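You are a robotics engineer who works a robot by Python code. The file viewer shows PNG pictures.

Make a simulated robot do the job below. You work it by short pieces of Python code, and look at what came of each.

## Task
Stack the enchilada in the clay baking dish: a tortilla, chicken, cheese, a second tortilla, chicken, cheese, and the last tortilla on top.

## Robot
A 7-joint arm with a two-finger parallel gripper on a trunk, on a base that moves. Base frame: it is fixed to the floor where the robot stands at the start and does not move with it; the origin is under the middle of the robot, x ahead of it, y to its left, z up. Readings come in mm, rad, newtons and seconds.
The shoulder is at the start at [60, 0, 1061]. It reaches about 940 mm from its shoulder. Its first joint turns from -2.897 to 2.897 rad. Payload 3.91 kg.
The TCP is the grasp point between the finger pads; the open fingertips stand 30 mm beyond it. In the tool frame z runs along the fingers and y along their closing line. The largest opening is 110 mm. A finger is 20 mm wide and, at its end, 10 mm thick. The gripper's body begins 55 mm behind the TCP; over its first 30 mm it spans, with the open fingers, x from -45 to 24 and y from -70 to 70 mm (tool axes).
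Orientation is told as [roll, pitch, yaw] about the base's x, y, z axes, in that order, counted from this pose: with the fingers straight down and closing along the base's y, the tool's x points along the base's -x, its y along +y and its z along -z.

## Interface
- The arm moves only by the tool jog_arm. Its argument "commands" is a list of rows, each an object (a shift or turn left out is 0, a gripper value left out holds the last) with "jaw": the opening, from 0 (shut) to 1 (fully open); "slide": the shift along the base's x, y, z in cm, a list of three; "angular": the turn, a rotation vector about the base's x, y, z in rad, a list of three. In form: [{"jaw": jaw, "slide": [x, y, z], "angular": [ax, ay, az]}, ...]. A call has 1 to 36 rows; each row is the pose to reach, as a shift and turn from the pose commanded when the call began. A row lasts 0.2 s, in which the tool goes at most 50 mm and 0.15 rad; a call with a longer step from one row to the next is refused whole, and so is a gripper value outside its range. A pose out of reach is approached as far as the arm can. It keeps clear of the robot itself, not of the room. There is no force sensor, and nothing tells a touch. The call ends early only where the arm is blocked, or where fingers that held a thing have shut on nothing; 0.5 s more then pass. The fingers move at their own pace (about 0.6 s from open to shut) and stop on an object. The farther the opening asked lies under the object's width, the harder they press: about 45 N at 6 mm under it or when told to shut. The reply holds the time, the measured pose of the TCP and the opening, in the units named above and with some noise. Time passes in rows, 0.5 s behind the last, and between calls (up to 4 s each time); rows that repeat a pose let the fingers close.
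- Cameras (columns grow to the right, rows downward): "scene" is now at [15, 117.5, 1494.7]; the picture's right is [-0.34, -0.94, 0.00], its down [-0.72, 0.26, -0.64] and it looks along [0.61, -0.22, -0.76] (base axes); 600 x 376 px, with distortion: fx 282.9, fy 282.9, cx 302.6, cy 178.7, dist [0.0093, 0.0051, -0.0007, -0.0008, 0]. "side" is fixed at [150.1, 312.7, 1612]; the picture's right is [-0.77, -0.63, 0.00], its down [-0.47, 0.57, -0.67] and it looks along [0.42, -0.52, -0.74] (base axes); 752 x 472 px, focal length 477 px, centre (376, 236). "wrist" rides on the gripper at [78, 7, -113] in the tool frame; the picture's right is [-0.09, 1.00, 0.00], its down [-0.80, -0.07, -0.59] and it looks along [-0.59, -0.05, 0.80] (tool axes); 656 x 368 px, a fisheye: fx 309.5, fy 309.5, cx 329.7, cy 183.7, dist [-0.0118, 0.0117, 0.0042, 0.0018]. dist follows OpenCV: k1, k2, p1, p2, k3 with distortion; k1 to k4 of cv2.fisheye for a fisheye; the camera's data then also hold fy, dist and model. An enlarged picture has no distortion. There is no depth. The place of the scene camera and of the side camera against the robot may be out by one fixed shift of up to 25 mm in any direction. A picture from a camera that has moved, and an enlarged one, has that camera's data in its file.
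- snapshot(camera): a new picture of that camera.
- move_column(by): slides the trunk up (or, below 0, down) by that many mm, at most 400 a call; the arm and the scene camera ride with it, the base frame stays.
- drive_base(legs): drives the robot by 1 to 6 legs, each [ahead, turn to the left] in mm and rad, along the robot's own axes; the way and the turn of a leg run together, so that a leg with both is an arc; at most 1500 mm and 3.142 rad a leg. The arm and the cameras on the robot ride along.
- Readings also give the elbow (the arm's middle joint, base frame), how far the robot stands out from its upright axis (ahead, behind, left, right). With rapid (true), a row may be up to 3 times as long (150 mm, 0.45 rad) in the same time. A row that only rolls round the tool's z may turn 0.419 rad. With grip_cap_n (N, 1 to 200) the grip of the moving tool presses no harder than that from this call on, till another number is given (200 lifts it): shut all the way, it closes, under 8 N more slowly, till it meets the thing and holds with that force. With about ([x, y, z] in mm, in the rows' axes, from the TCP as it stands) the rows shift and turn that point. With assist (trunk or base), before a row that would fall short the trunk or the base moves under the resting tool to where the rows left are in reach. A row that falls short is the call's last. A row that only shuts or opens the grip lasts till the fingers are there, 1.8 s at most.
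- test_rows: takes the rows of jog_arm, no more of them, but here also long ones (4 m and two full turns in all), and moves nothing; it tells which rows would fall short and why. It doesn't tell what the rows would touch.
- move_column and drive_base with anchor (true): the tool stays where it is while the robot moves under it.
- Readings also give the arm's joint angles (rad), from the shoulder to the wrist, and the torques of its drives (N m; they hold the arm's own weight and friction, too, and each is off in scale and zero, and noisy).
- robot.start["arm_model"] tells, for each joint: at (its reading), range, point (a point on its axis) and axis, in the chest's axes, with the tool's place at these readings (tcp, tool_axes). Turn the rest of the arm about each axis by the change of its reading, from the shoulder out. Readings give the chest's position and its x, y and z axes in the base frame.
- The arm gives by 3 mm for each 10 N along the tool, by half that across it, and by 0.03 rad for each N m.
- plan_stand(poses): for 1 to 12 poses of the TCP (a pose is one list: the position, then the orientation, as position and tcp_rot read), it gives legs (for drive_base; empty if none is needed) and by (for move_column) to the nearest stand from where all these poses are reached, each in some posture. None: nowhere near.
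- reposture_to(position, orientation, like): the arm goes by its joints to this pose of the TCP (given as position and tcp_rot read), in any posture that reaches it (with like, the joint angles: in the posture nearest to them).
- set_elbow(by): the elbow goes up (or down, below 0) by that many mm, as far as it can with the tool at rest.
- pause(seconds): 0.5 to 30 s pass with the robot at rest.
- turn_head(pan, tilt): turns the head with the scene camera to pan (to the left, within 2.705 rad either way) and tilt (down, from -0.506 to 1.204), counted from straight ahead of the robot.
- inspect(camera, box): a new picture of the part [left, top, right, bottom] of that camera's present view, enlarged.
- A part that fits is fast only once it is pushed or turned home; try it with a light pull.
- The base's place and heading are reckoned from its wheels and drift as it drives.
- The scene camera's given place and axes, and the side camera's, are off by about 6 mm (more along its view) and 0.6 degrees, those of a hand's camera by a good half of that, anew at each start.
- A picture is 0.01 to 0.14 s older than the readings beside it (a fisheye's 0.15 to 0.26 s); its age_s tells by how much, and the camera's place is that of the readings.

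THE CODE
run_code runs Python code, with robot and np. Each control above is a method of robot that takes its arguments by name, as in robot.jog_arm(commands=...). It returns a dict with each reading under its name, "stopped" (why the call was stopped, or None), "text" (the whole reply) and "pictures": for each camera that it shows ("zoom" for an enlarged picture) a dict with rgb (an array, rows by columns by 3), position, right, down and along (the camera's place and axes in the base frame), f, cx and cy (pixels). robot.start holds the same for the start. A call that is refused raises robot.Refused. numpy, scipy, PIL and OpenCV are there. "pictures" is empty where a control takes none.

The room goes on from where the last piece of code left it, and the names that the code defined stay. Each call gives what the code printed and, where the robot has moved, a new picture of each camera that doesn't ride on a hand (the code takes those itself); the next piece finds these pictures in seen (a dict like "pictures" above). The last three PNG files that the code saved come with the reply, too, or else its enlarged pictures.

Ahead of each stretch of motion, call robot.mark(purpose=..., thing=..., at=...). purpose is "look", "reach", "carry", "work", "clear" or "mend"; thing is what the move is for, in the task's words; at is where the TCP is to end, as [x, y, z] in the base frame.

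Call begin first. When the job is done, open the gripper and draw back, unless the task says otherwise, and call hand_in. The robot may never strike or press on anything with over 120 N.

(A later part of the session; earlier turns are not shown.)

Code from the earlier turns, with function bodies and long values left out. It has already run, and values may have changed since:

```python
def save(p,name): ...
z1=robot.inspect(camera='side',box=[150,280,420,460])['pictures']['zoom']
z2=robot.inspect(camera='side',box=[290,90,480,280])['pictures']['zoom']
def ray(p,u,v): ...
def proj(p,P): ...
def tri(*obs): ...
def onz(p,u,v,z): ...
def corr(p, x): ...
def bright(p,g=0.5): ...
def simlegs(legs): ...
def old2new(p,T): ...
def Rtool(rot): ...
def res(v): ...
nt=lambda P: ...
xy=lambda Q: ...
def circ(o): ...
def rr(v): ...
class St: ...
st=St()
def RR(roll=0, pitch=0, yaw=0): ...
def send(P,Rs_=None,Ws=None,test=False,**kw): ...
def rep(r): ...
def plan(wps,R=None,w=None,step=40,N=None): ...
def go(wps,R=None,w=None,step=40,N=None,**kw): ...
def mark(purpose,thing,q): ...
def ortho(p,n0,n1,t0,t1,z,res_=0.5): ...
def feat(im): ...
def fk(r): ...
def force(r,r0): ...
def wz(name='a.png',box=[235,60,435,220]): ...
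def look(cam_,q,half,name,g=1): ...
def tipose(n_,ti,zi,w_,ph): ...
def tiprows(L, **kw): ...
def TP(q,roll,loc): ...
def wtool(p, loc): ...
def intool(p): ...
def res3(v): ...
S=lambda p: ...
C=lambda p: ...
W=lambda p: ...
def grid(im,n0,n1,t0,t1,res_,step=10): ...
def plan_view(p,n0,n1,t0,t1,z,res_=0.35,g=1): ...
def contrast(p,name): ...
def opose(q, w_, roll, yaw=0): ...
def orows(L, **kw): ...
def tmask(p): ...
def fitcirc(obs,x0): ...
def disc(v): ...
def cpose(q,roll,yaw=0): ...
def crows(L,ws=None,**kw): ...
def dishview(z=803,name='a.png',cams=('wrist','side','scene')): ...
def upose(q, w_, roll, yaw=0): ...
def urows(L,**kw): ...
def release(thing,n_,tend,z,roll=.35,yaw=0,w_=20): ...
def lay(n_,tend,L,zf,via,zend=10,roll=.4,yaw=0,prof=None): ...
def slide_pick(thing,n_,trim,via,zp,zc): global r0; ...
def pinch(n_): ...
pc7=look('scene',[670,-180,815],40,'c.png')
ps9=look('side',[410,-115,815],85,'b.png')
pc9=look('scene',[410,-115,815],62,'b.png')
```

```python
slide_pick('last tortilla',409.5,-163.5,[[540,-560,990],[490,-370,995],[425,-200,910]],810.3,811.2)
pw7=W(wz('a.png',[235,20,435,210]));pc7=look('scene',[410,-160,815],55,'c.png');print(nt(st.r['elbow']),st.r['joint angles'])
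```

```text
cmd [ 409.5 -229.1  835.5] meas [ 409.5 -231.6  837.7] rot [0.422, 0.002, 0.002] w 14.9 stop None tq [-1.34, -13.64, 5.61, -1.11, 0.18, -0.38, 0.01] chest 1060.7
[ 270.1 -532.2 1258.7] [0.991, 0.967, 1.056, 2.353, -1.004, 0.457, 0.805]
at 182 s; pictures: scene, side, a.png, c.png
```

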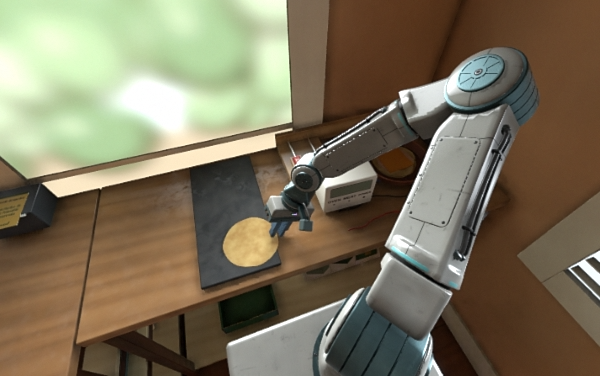

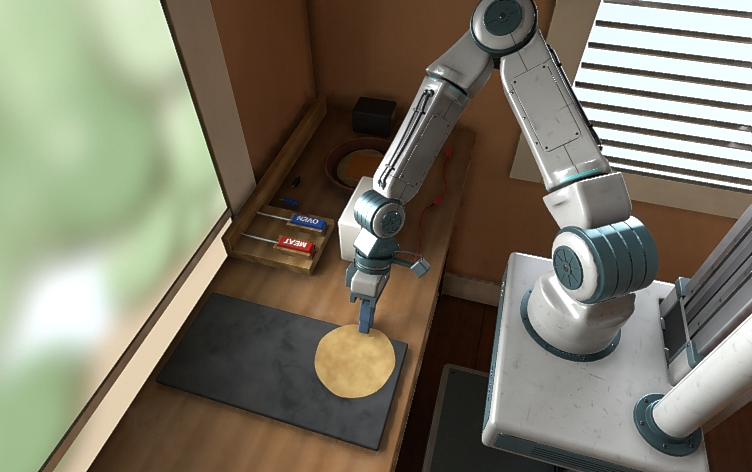

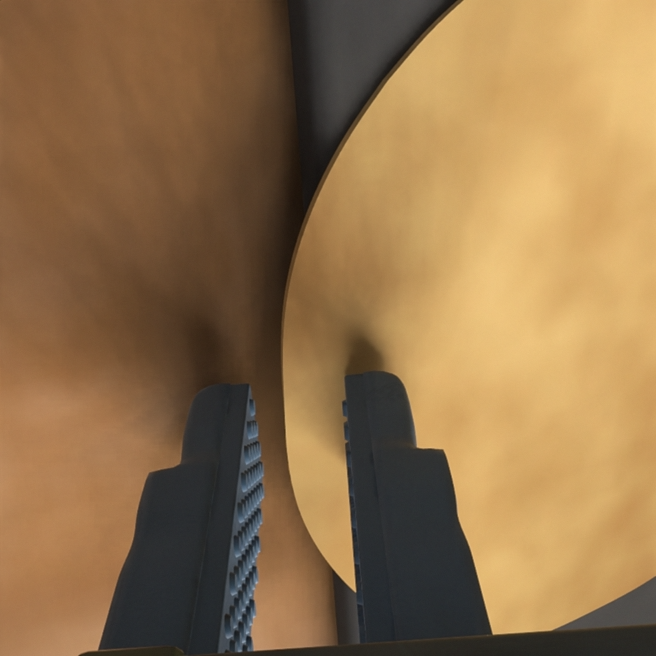

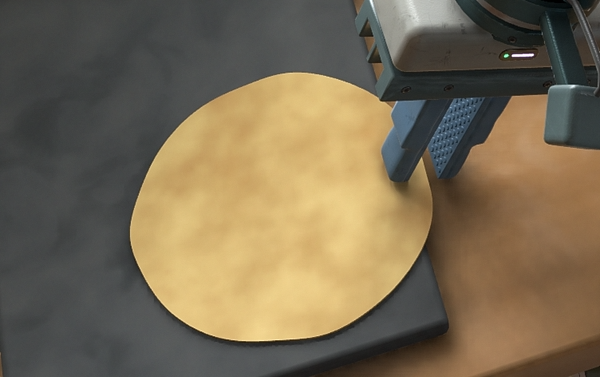

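```python
pinch(409.5)
pc7=look('scene',[410,-160,815],58,'c.png');save({'rgb':plan_view(pc7,325,495,-240,-60,812,.3)},'a.png')
if 1<st.r['gripper_width']<4.5:
    mark('carry','last tortilla',cpose([542,-731,830],.28))
    go([cpose([410,-202,855],.5),cpose([414,-175,925],.35),cpose([440,-185,1000],.3)],R=RR(.3,0,0),N=8)
    ps6=look('side',[435,-185,950],90,'b.png');pc6=look('scene',[435,-185,950],55,'c.png');print(nt(st.r['elbow']),st.r['joint angles'])
```

```text
cmd [ 409.5 -230.2  836.5] meas [ 410.1 -231.9  836.7] rot [0.62, -0.003, 0.005] w 0.0 stop None tq [-0.23, -15.04, 6.97, -0.37, 0.21, -0.38, 0.0] chest 1061.7
at 183 s; pictures: scene, side, c.png, a.png
```

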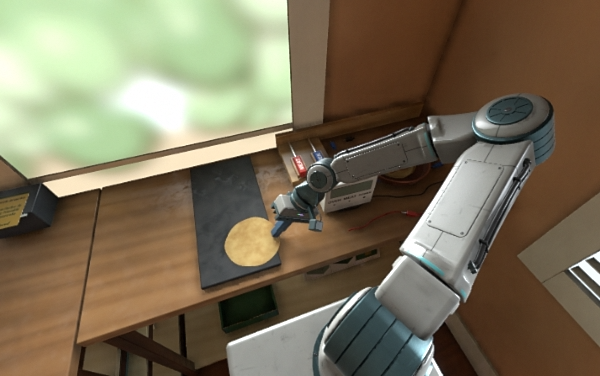

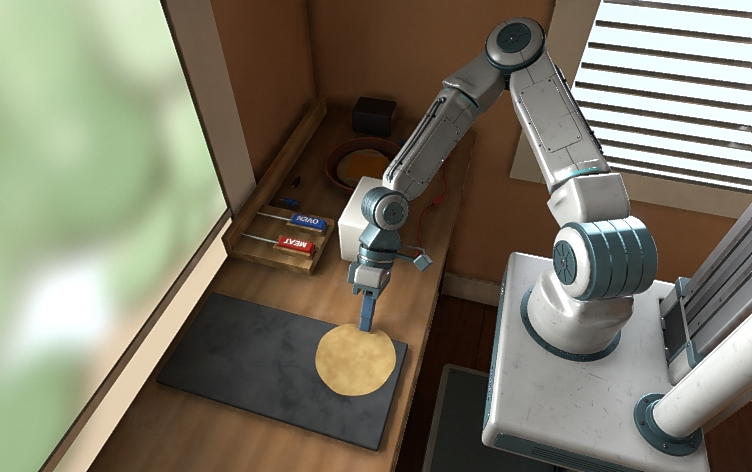

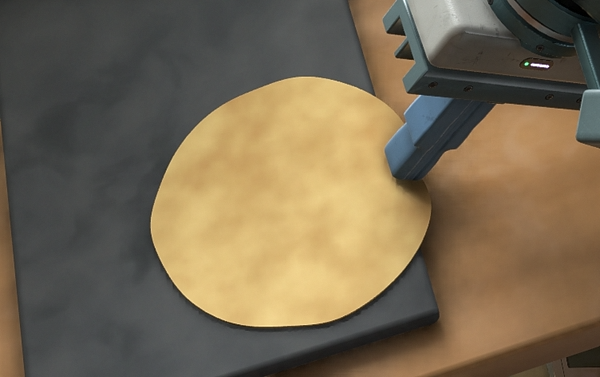

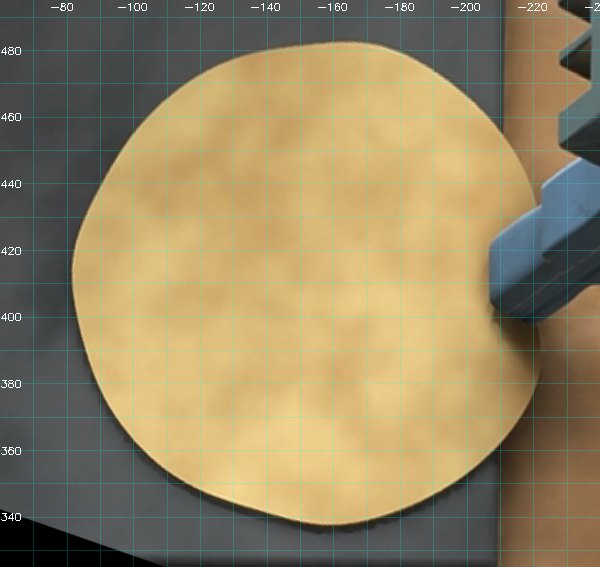

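```python
pw7=W(wz('a.png',[255,50,405,190]));save(bright(pw7,.7),'a.png');ps7=look('side',[410,-205,812],35,'b.png',.8);pc7=look('scene',[410,-205,812],25,'c.png',.8);
```

```text
at 183 s; pictures: a.png, b.png, c.png
```

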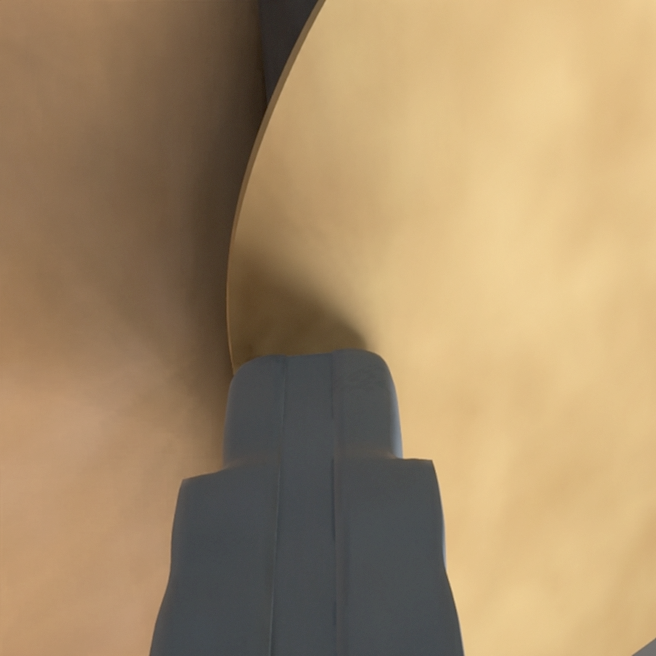

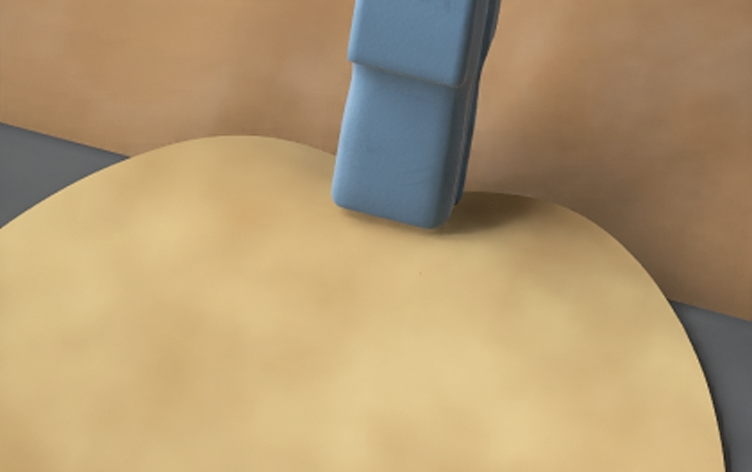

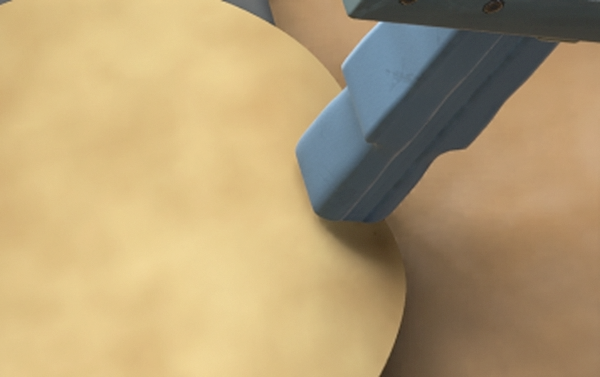

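```python
mark('mend','last tortilla',opose([409.5,-214,812],2,.6))
send([st.p+[0,-2,5],opose([409.5,-230,811],17,.52),opose([409.5,-230.5,809],17,.5)],[RR(.58),RR(.52),RR(.5)],[17]*3)
pw7=W(wz('a.png',[235,20,435,210]));ps7=look('side',[410,-205,812],35,'b.png',.8);pc7=look('scene',[410,-205,812],28,'c.png',.8);
save({'rgb':np.hstack([plan_view(p,360,460,-245,-185,811,.2) for p in (pw7,ps7,pc7)])},'b.png')
```

```text
cmd [ 409.5 -237.4  839.4] meas [ 409.7 -237.5  840.7] rot [0.501, -0.004, 0.004] w 17.0 stop None tq [0.29, -14.76, 6.64, -1.24, 0.22, -0.32, 0.01] chest 1061.7
at 184 s; pictures: scene, side, a.png, c.png, b.png
```

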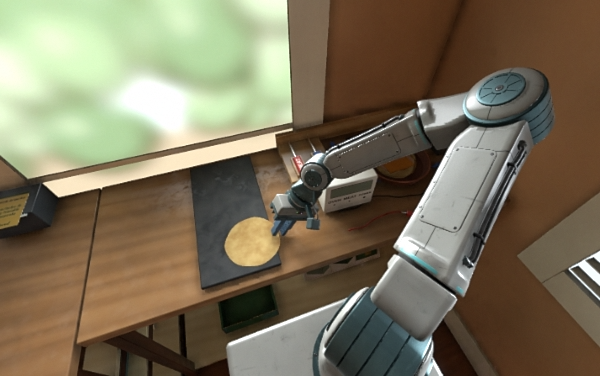

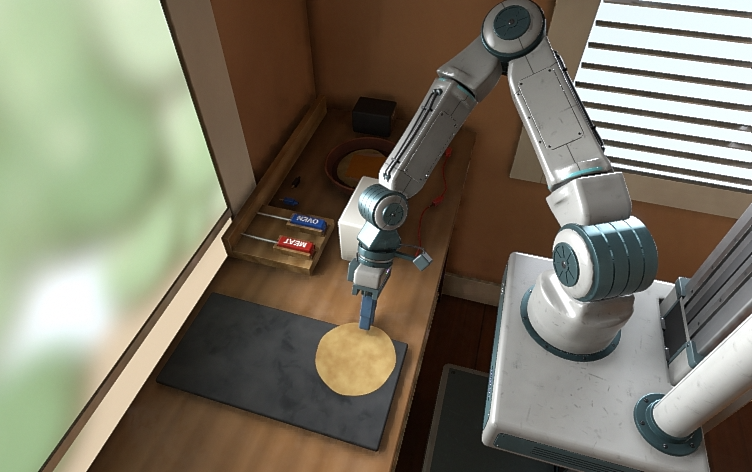

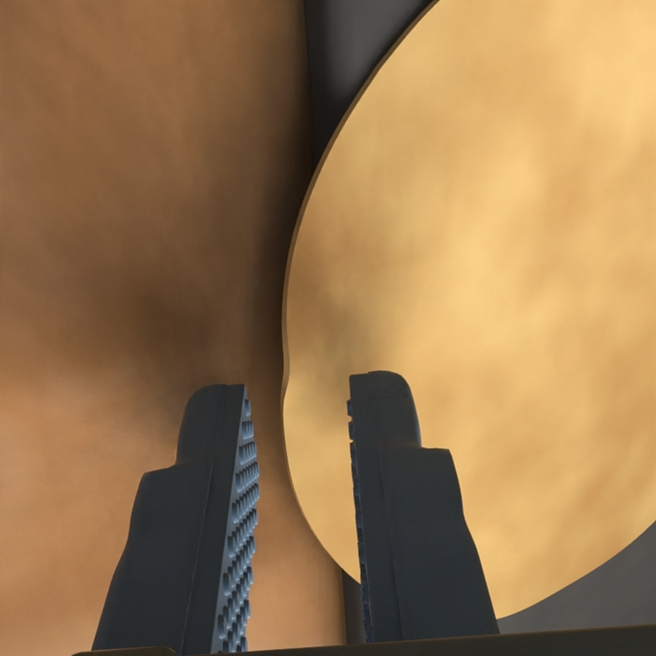

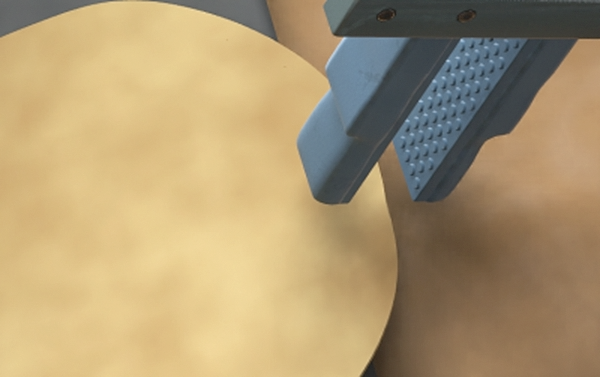

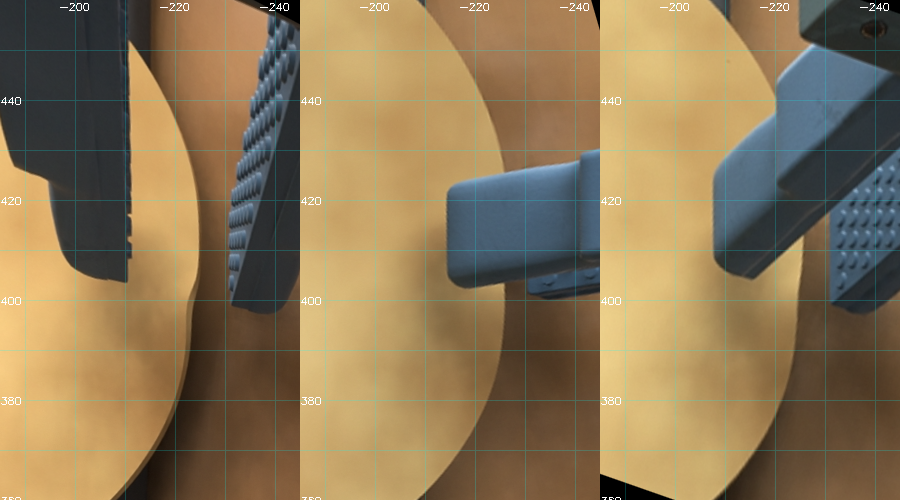

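```python
orows([([409.5,-228,805.3],17,.55,0),([409.5,-223,805.3],17,.58,0),([409.5,-218.5,805.8],17,.58,0)])
p0=st.p.copy()
send([p0+[0,.2,.8],p0+[0,.3,1.7],p0+[0,.4,2.6],p0+[0,.5,3.4],p0+[0,.5,4]],None,[0]*5)
if st.r['gripper_width']>4:send([st.p],None,[0])
wz('b.png',[235,20,435,210]);pc7=look('scene',[410,-160,815],58,'c.png');save({'rgb':plan_view(pc7,325,495,-240,-60,812,.3)},'a.png')
```

```text
cmd [ 409.5 -227.8  835.6] meas [ 410.7 -229.6  835.6] rot [0.581, 0.0, 0.001] w 17.0 stop None tq [-0.05, -15.48, 6.74, -0.67, 0.18, -0.34, 0.03] chest 1061.7
cmd [ 409.5 -227.3  839.6] meas [ 410.5 -227.2  839.2] rot [0.579, -0.002, 0.001] w 2.2 stop None tq [-0.28, -15.5, 6.57, -0.92, 0.25, -0.13, 0.01] chest 1061.7
at 187 s; pictures: scene, side, b.png, c.png, a.png
```

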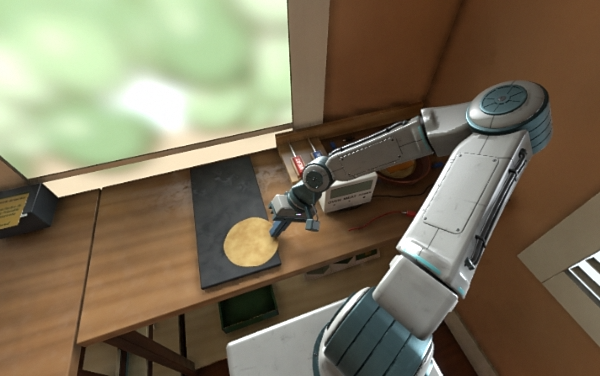

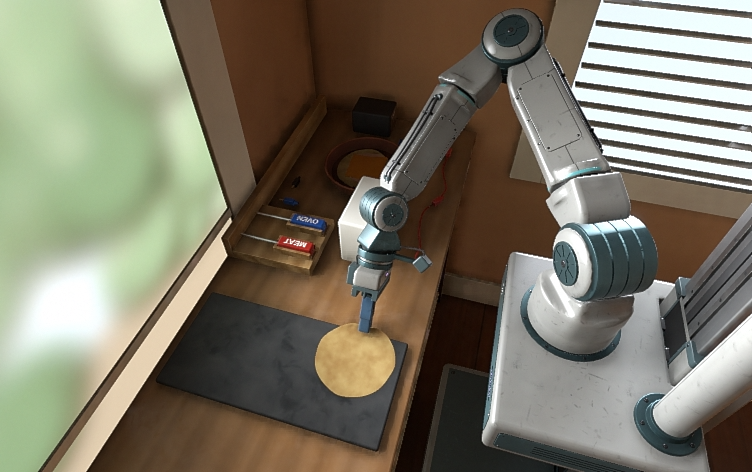

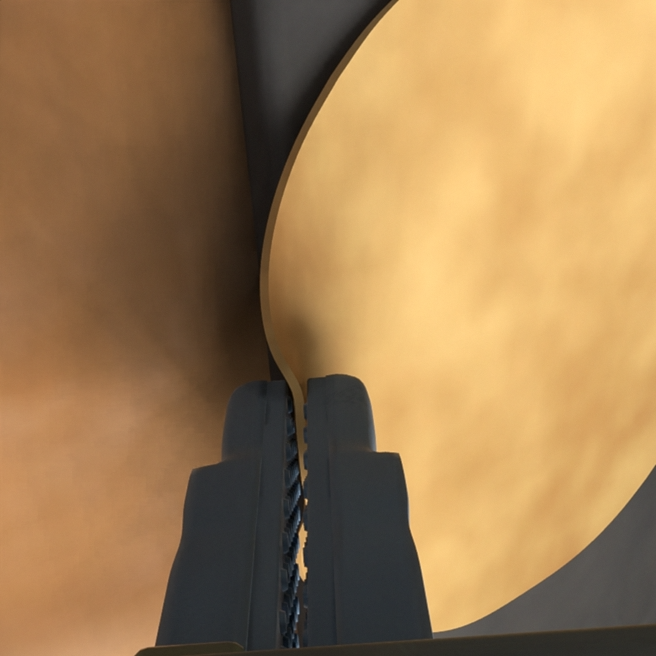

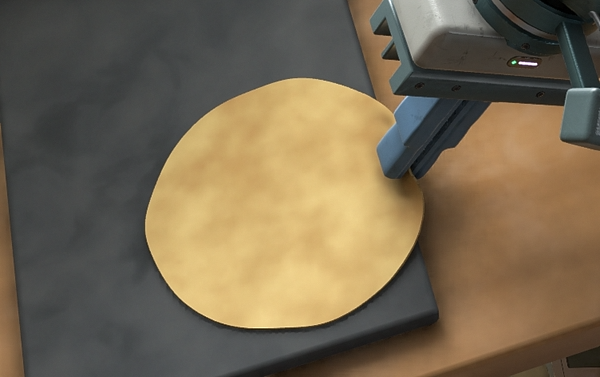

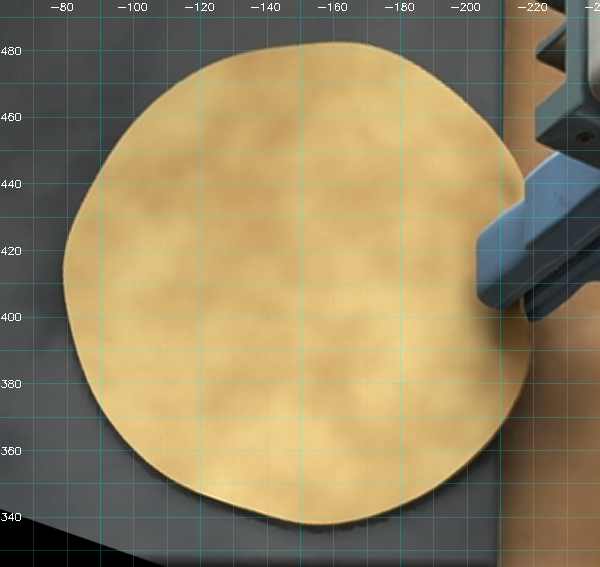

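```python
mark('carry','last tortilla',cpose([542,-729,830],.28))
go([cpose([410,-200,855],.5),cpose([416,-175,925],.35),cpose([445,-185,1000],.3)],R=RR(.3,0,0),N=8)
ps6=look('side',[435,-185,950],90,'b.png');print(nt(st.r['elbow']),st.r['joint angles'])
if st.r['gripper_width']>1 and not st.r['stopped']:
    tprof=[(1.22,1.02),(1.08,1.0),(.99,.93),(.89,.77),(.77,.61),(.64,.45),(.5,.29),(.36,.16),(.23,.06)]
    lay(542,-729,132,815,[[490,-290,1072],[532,-470,1078],[542,-570,1035]],zend=15,roll=.33,prof=tprof)
    dv=dishview(817);look('scene',[540,-670,830],50,'c.png',.6)
```

```text
cmd [ 445.  -193.9 1028.7] meas [ 444.1 -193.5 1028.4] rot [0.301, 0.002, -0.004] w 1.9 stop None tq [-0.14, -10.99, 6.38, -5.22, 0.15, -0.23, 0.02] chest 1061.3
[ 218.3 -499.6 1335.2] [1.1, 0.771, 1.583, 2.143, -0.628, 0.951, 0.799]
cmd [ 542.  -737.3  858.8] meas [ 544.1 -737.5  858.9] rot [0.281, -0.001, 0.0] w 1.9 stop None tq [0.55, -27.47, 6.45, -2.42, 0.19, 0.13, 0.02] chest 1061.4
at 196 s; pictures: scene, side, b.png, a.png, c.png
```

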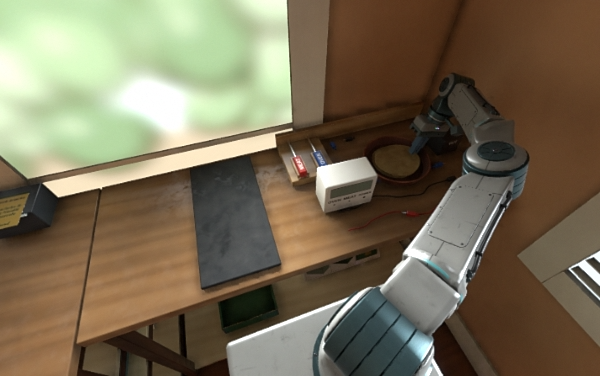

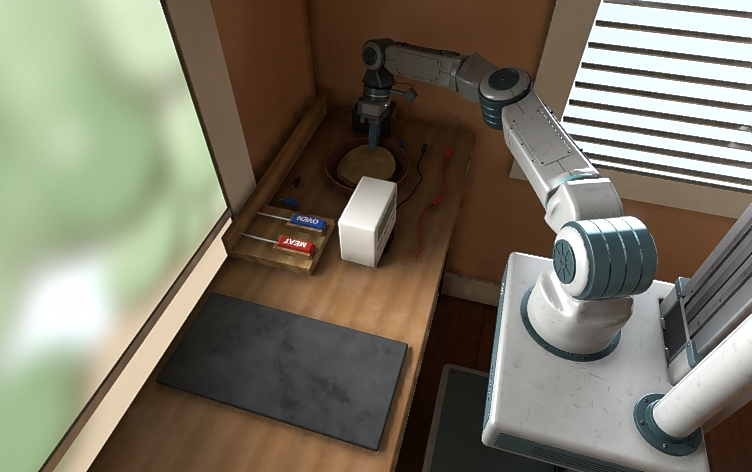

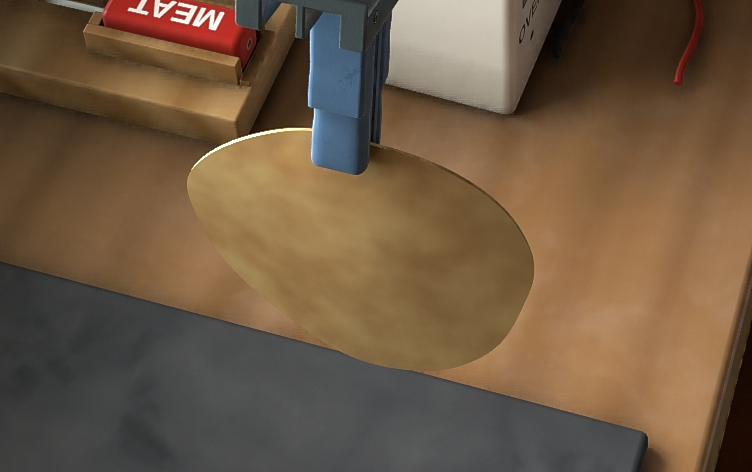

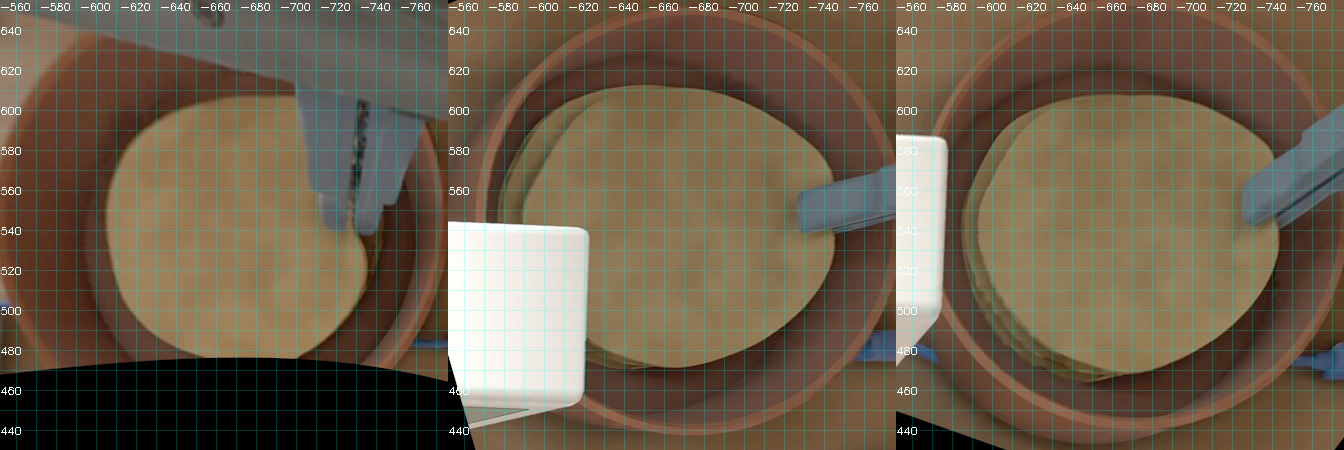

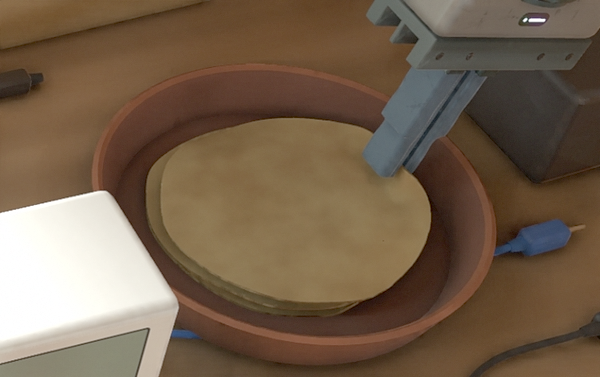

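```python
mark('clear','last tortilla',[500,-670,1040])
n_,te,z=542,-729,830
crows([([n_,te,z],.28),([n_,te-2,z],.28),([n_,te-6,z+4],.24),([n_,te-10,z+16],.2),([n_,te-6,z+44],.15),([n_-6,te+12,z+82],.1),([n_-18,te+32,z+120],.05),([n_-32,te+50,z+156],0),([500,-670,1010],0)],[18,18,18,18,18,110,110,110,110])
dv=dishview(817);pf=look('scene',[540,-670,830],50,'c.png',.6)
save(bright(robot.snapshot(camera='wrist')['pictures']['wrist'],.6),'b.png')
```

```text
cmd [ 500. -670. 1040.] meas [ 499.7 -670.7 1038.9] rot [0.004, 0.001, 0.0] w 110.1 stop None tq [-0.66, -20.65, 7.69, -4.37, 0.1, 0.18, -0.05] chest 1061.4
at 198 s; pictures: scene, side, a.png, c.png, b.png
```

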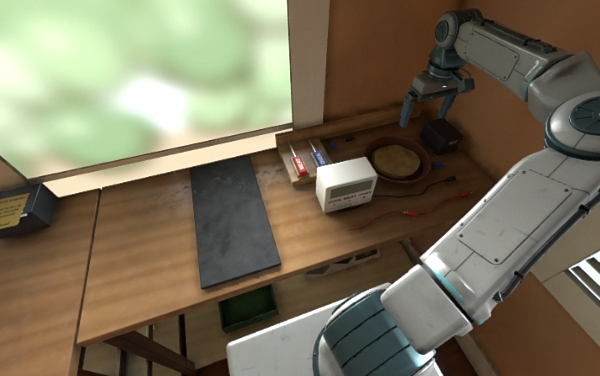

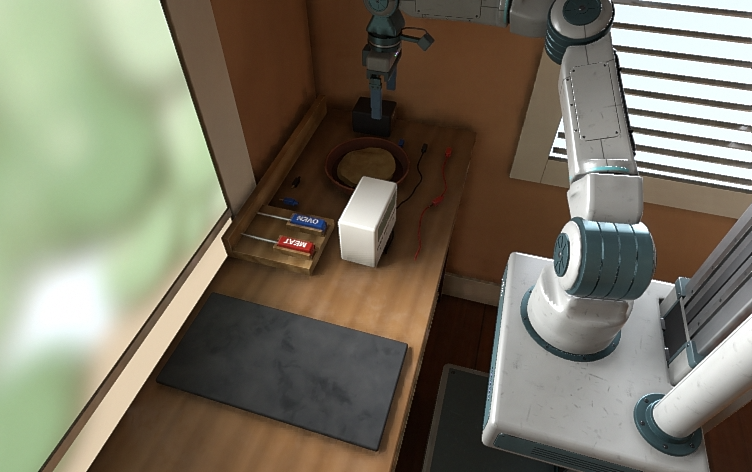

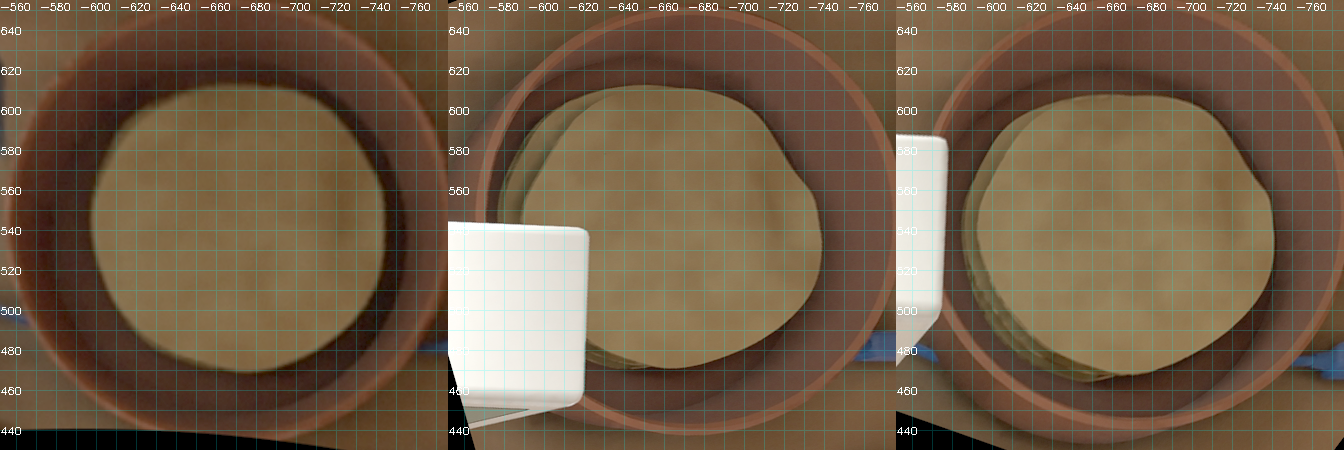

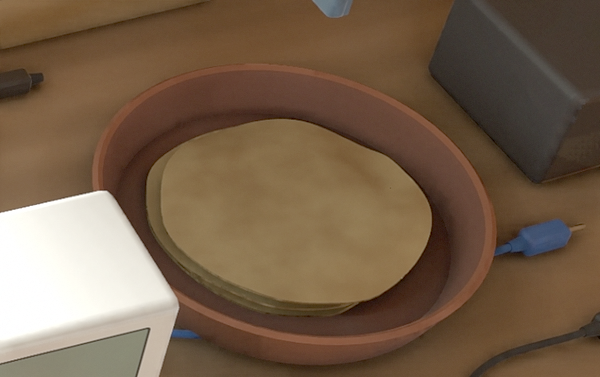

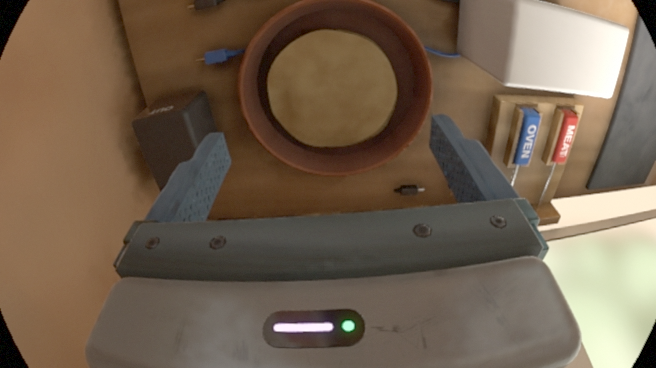

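```python
f2_=robot.inspect(camera='side',box=[290,90,480,280])['pictures']['zoom'];f1_=robot.inspect(camera='side',box=[150,280,420,460])['pictures']['zoom']
save({'rgb':np.hstack([bright(z2,.6)['rgb'],bright(f2_,.6)['rgb']])},'a.png')
save({'rgb':(z1['rgb'].astype(float)+f1_['rgb'])/2},'b.png')
save(bright(robot.inspect(camera='wrist',box=[235,0,435,180])['pictures']['zoom'],.55),'c.png')
```

```text
at 198 s; pictures: a.png, b.png, c.png
```

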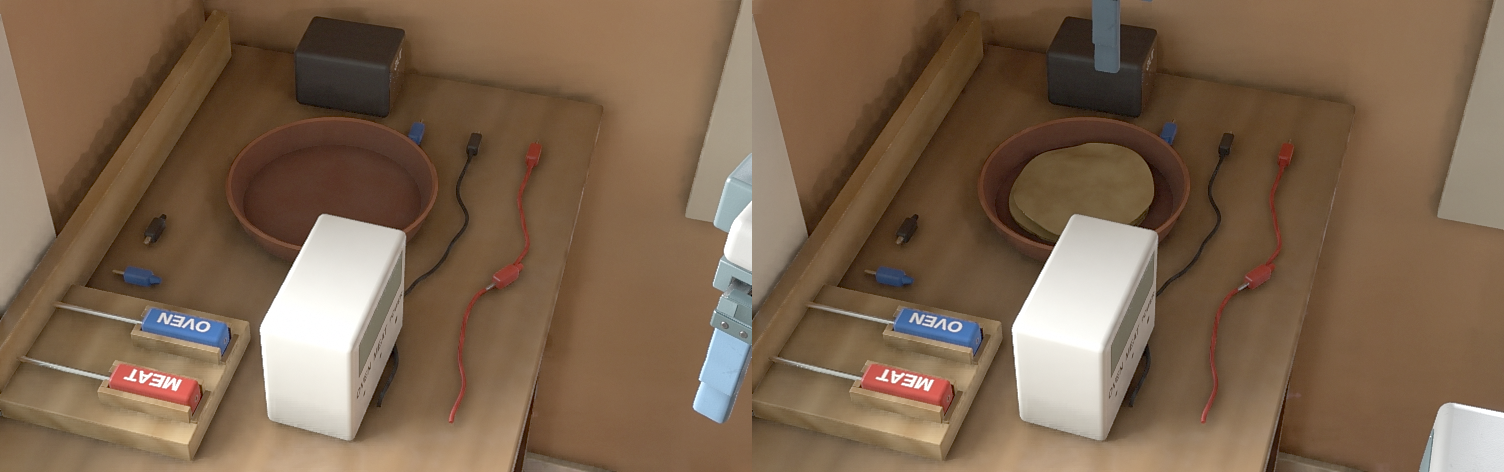

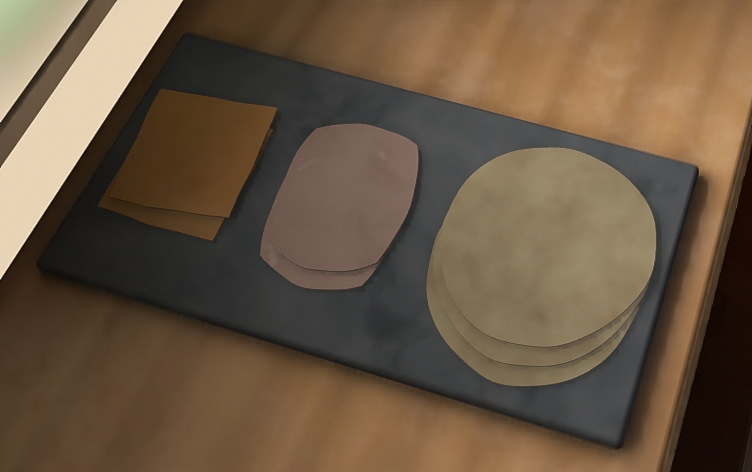

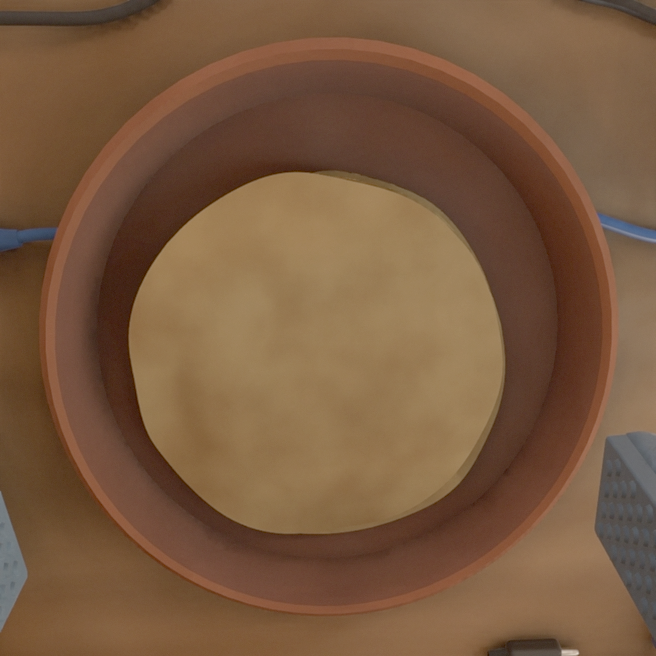

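Request:
hand_in()

```text
Handed in.
```

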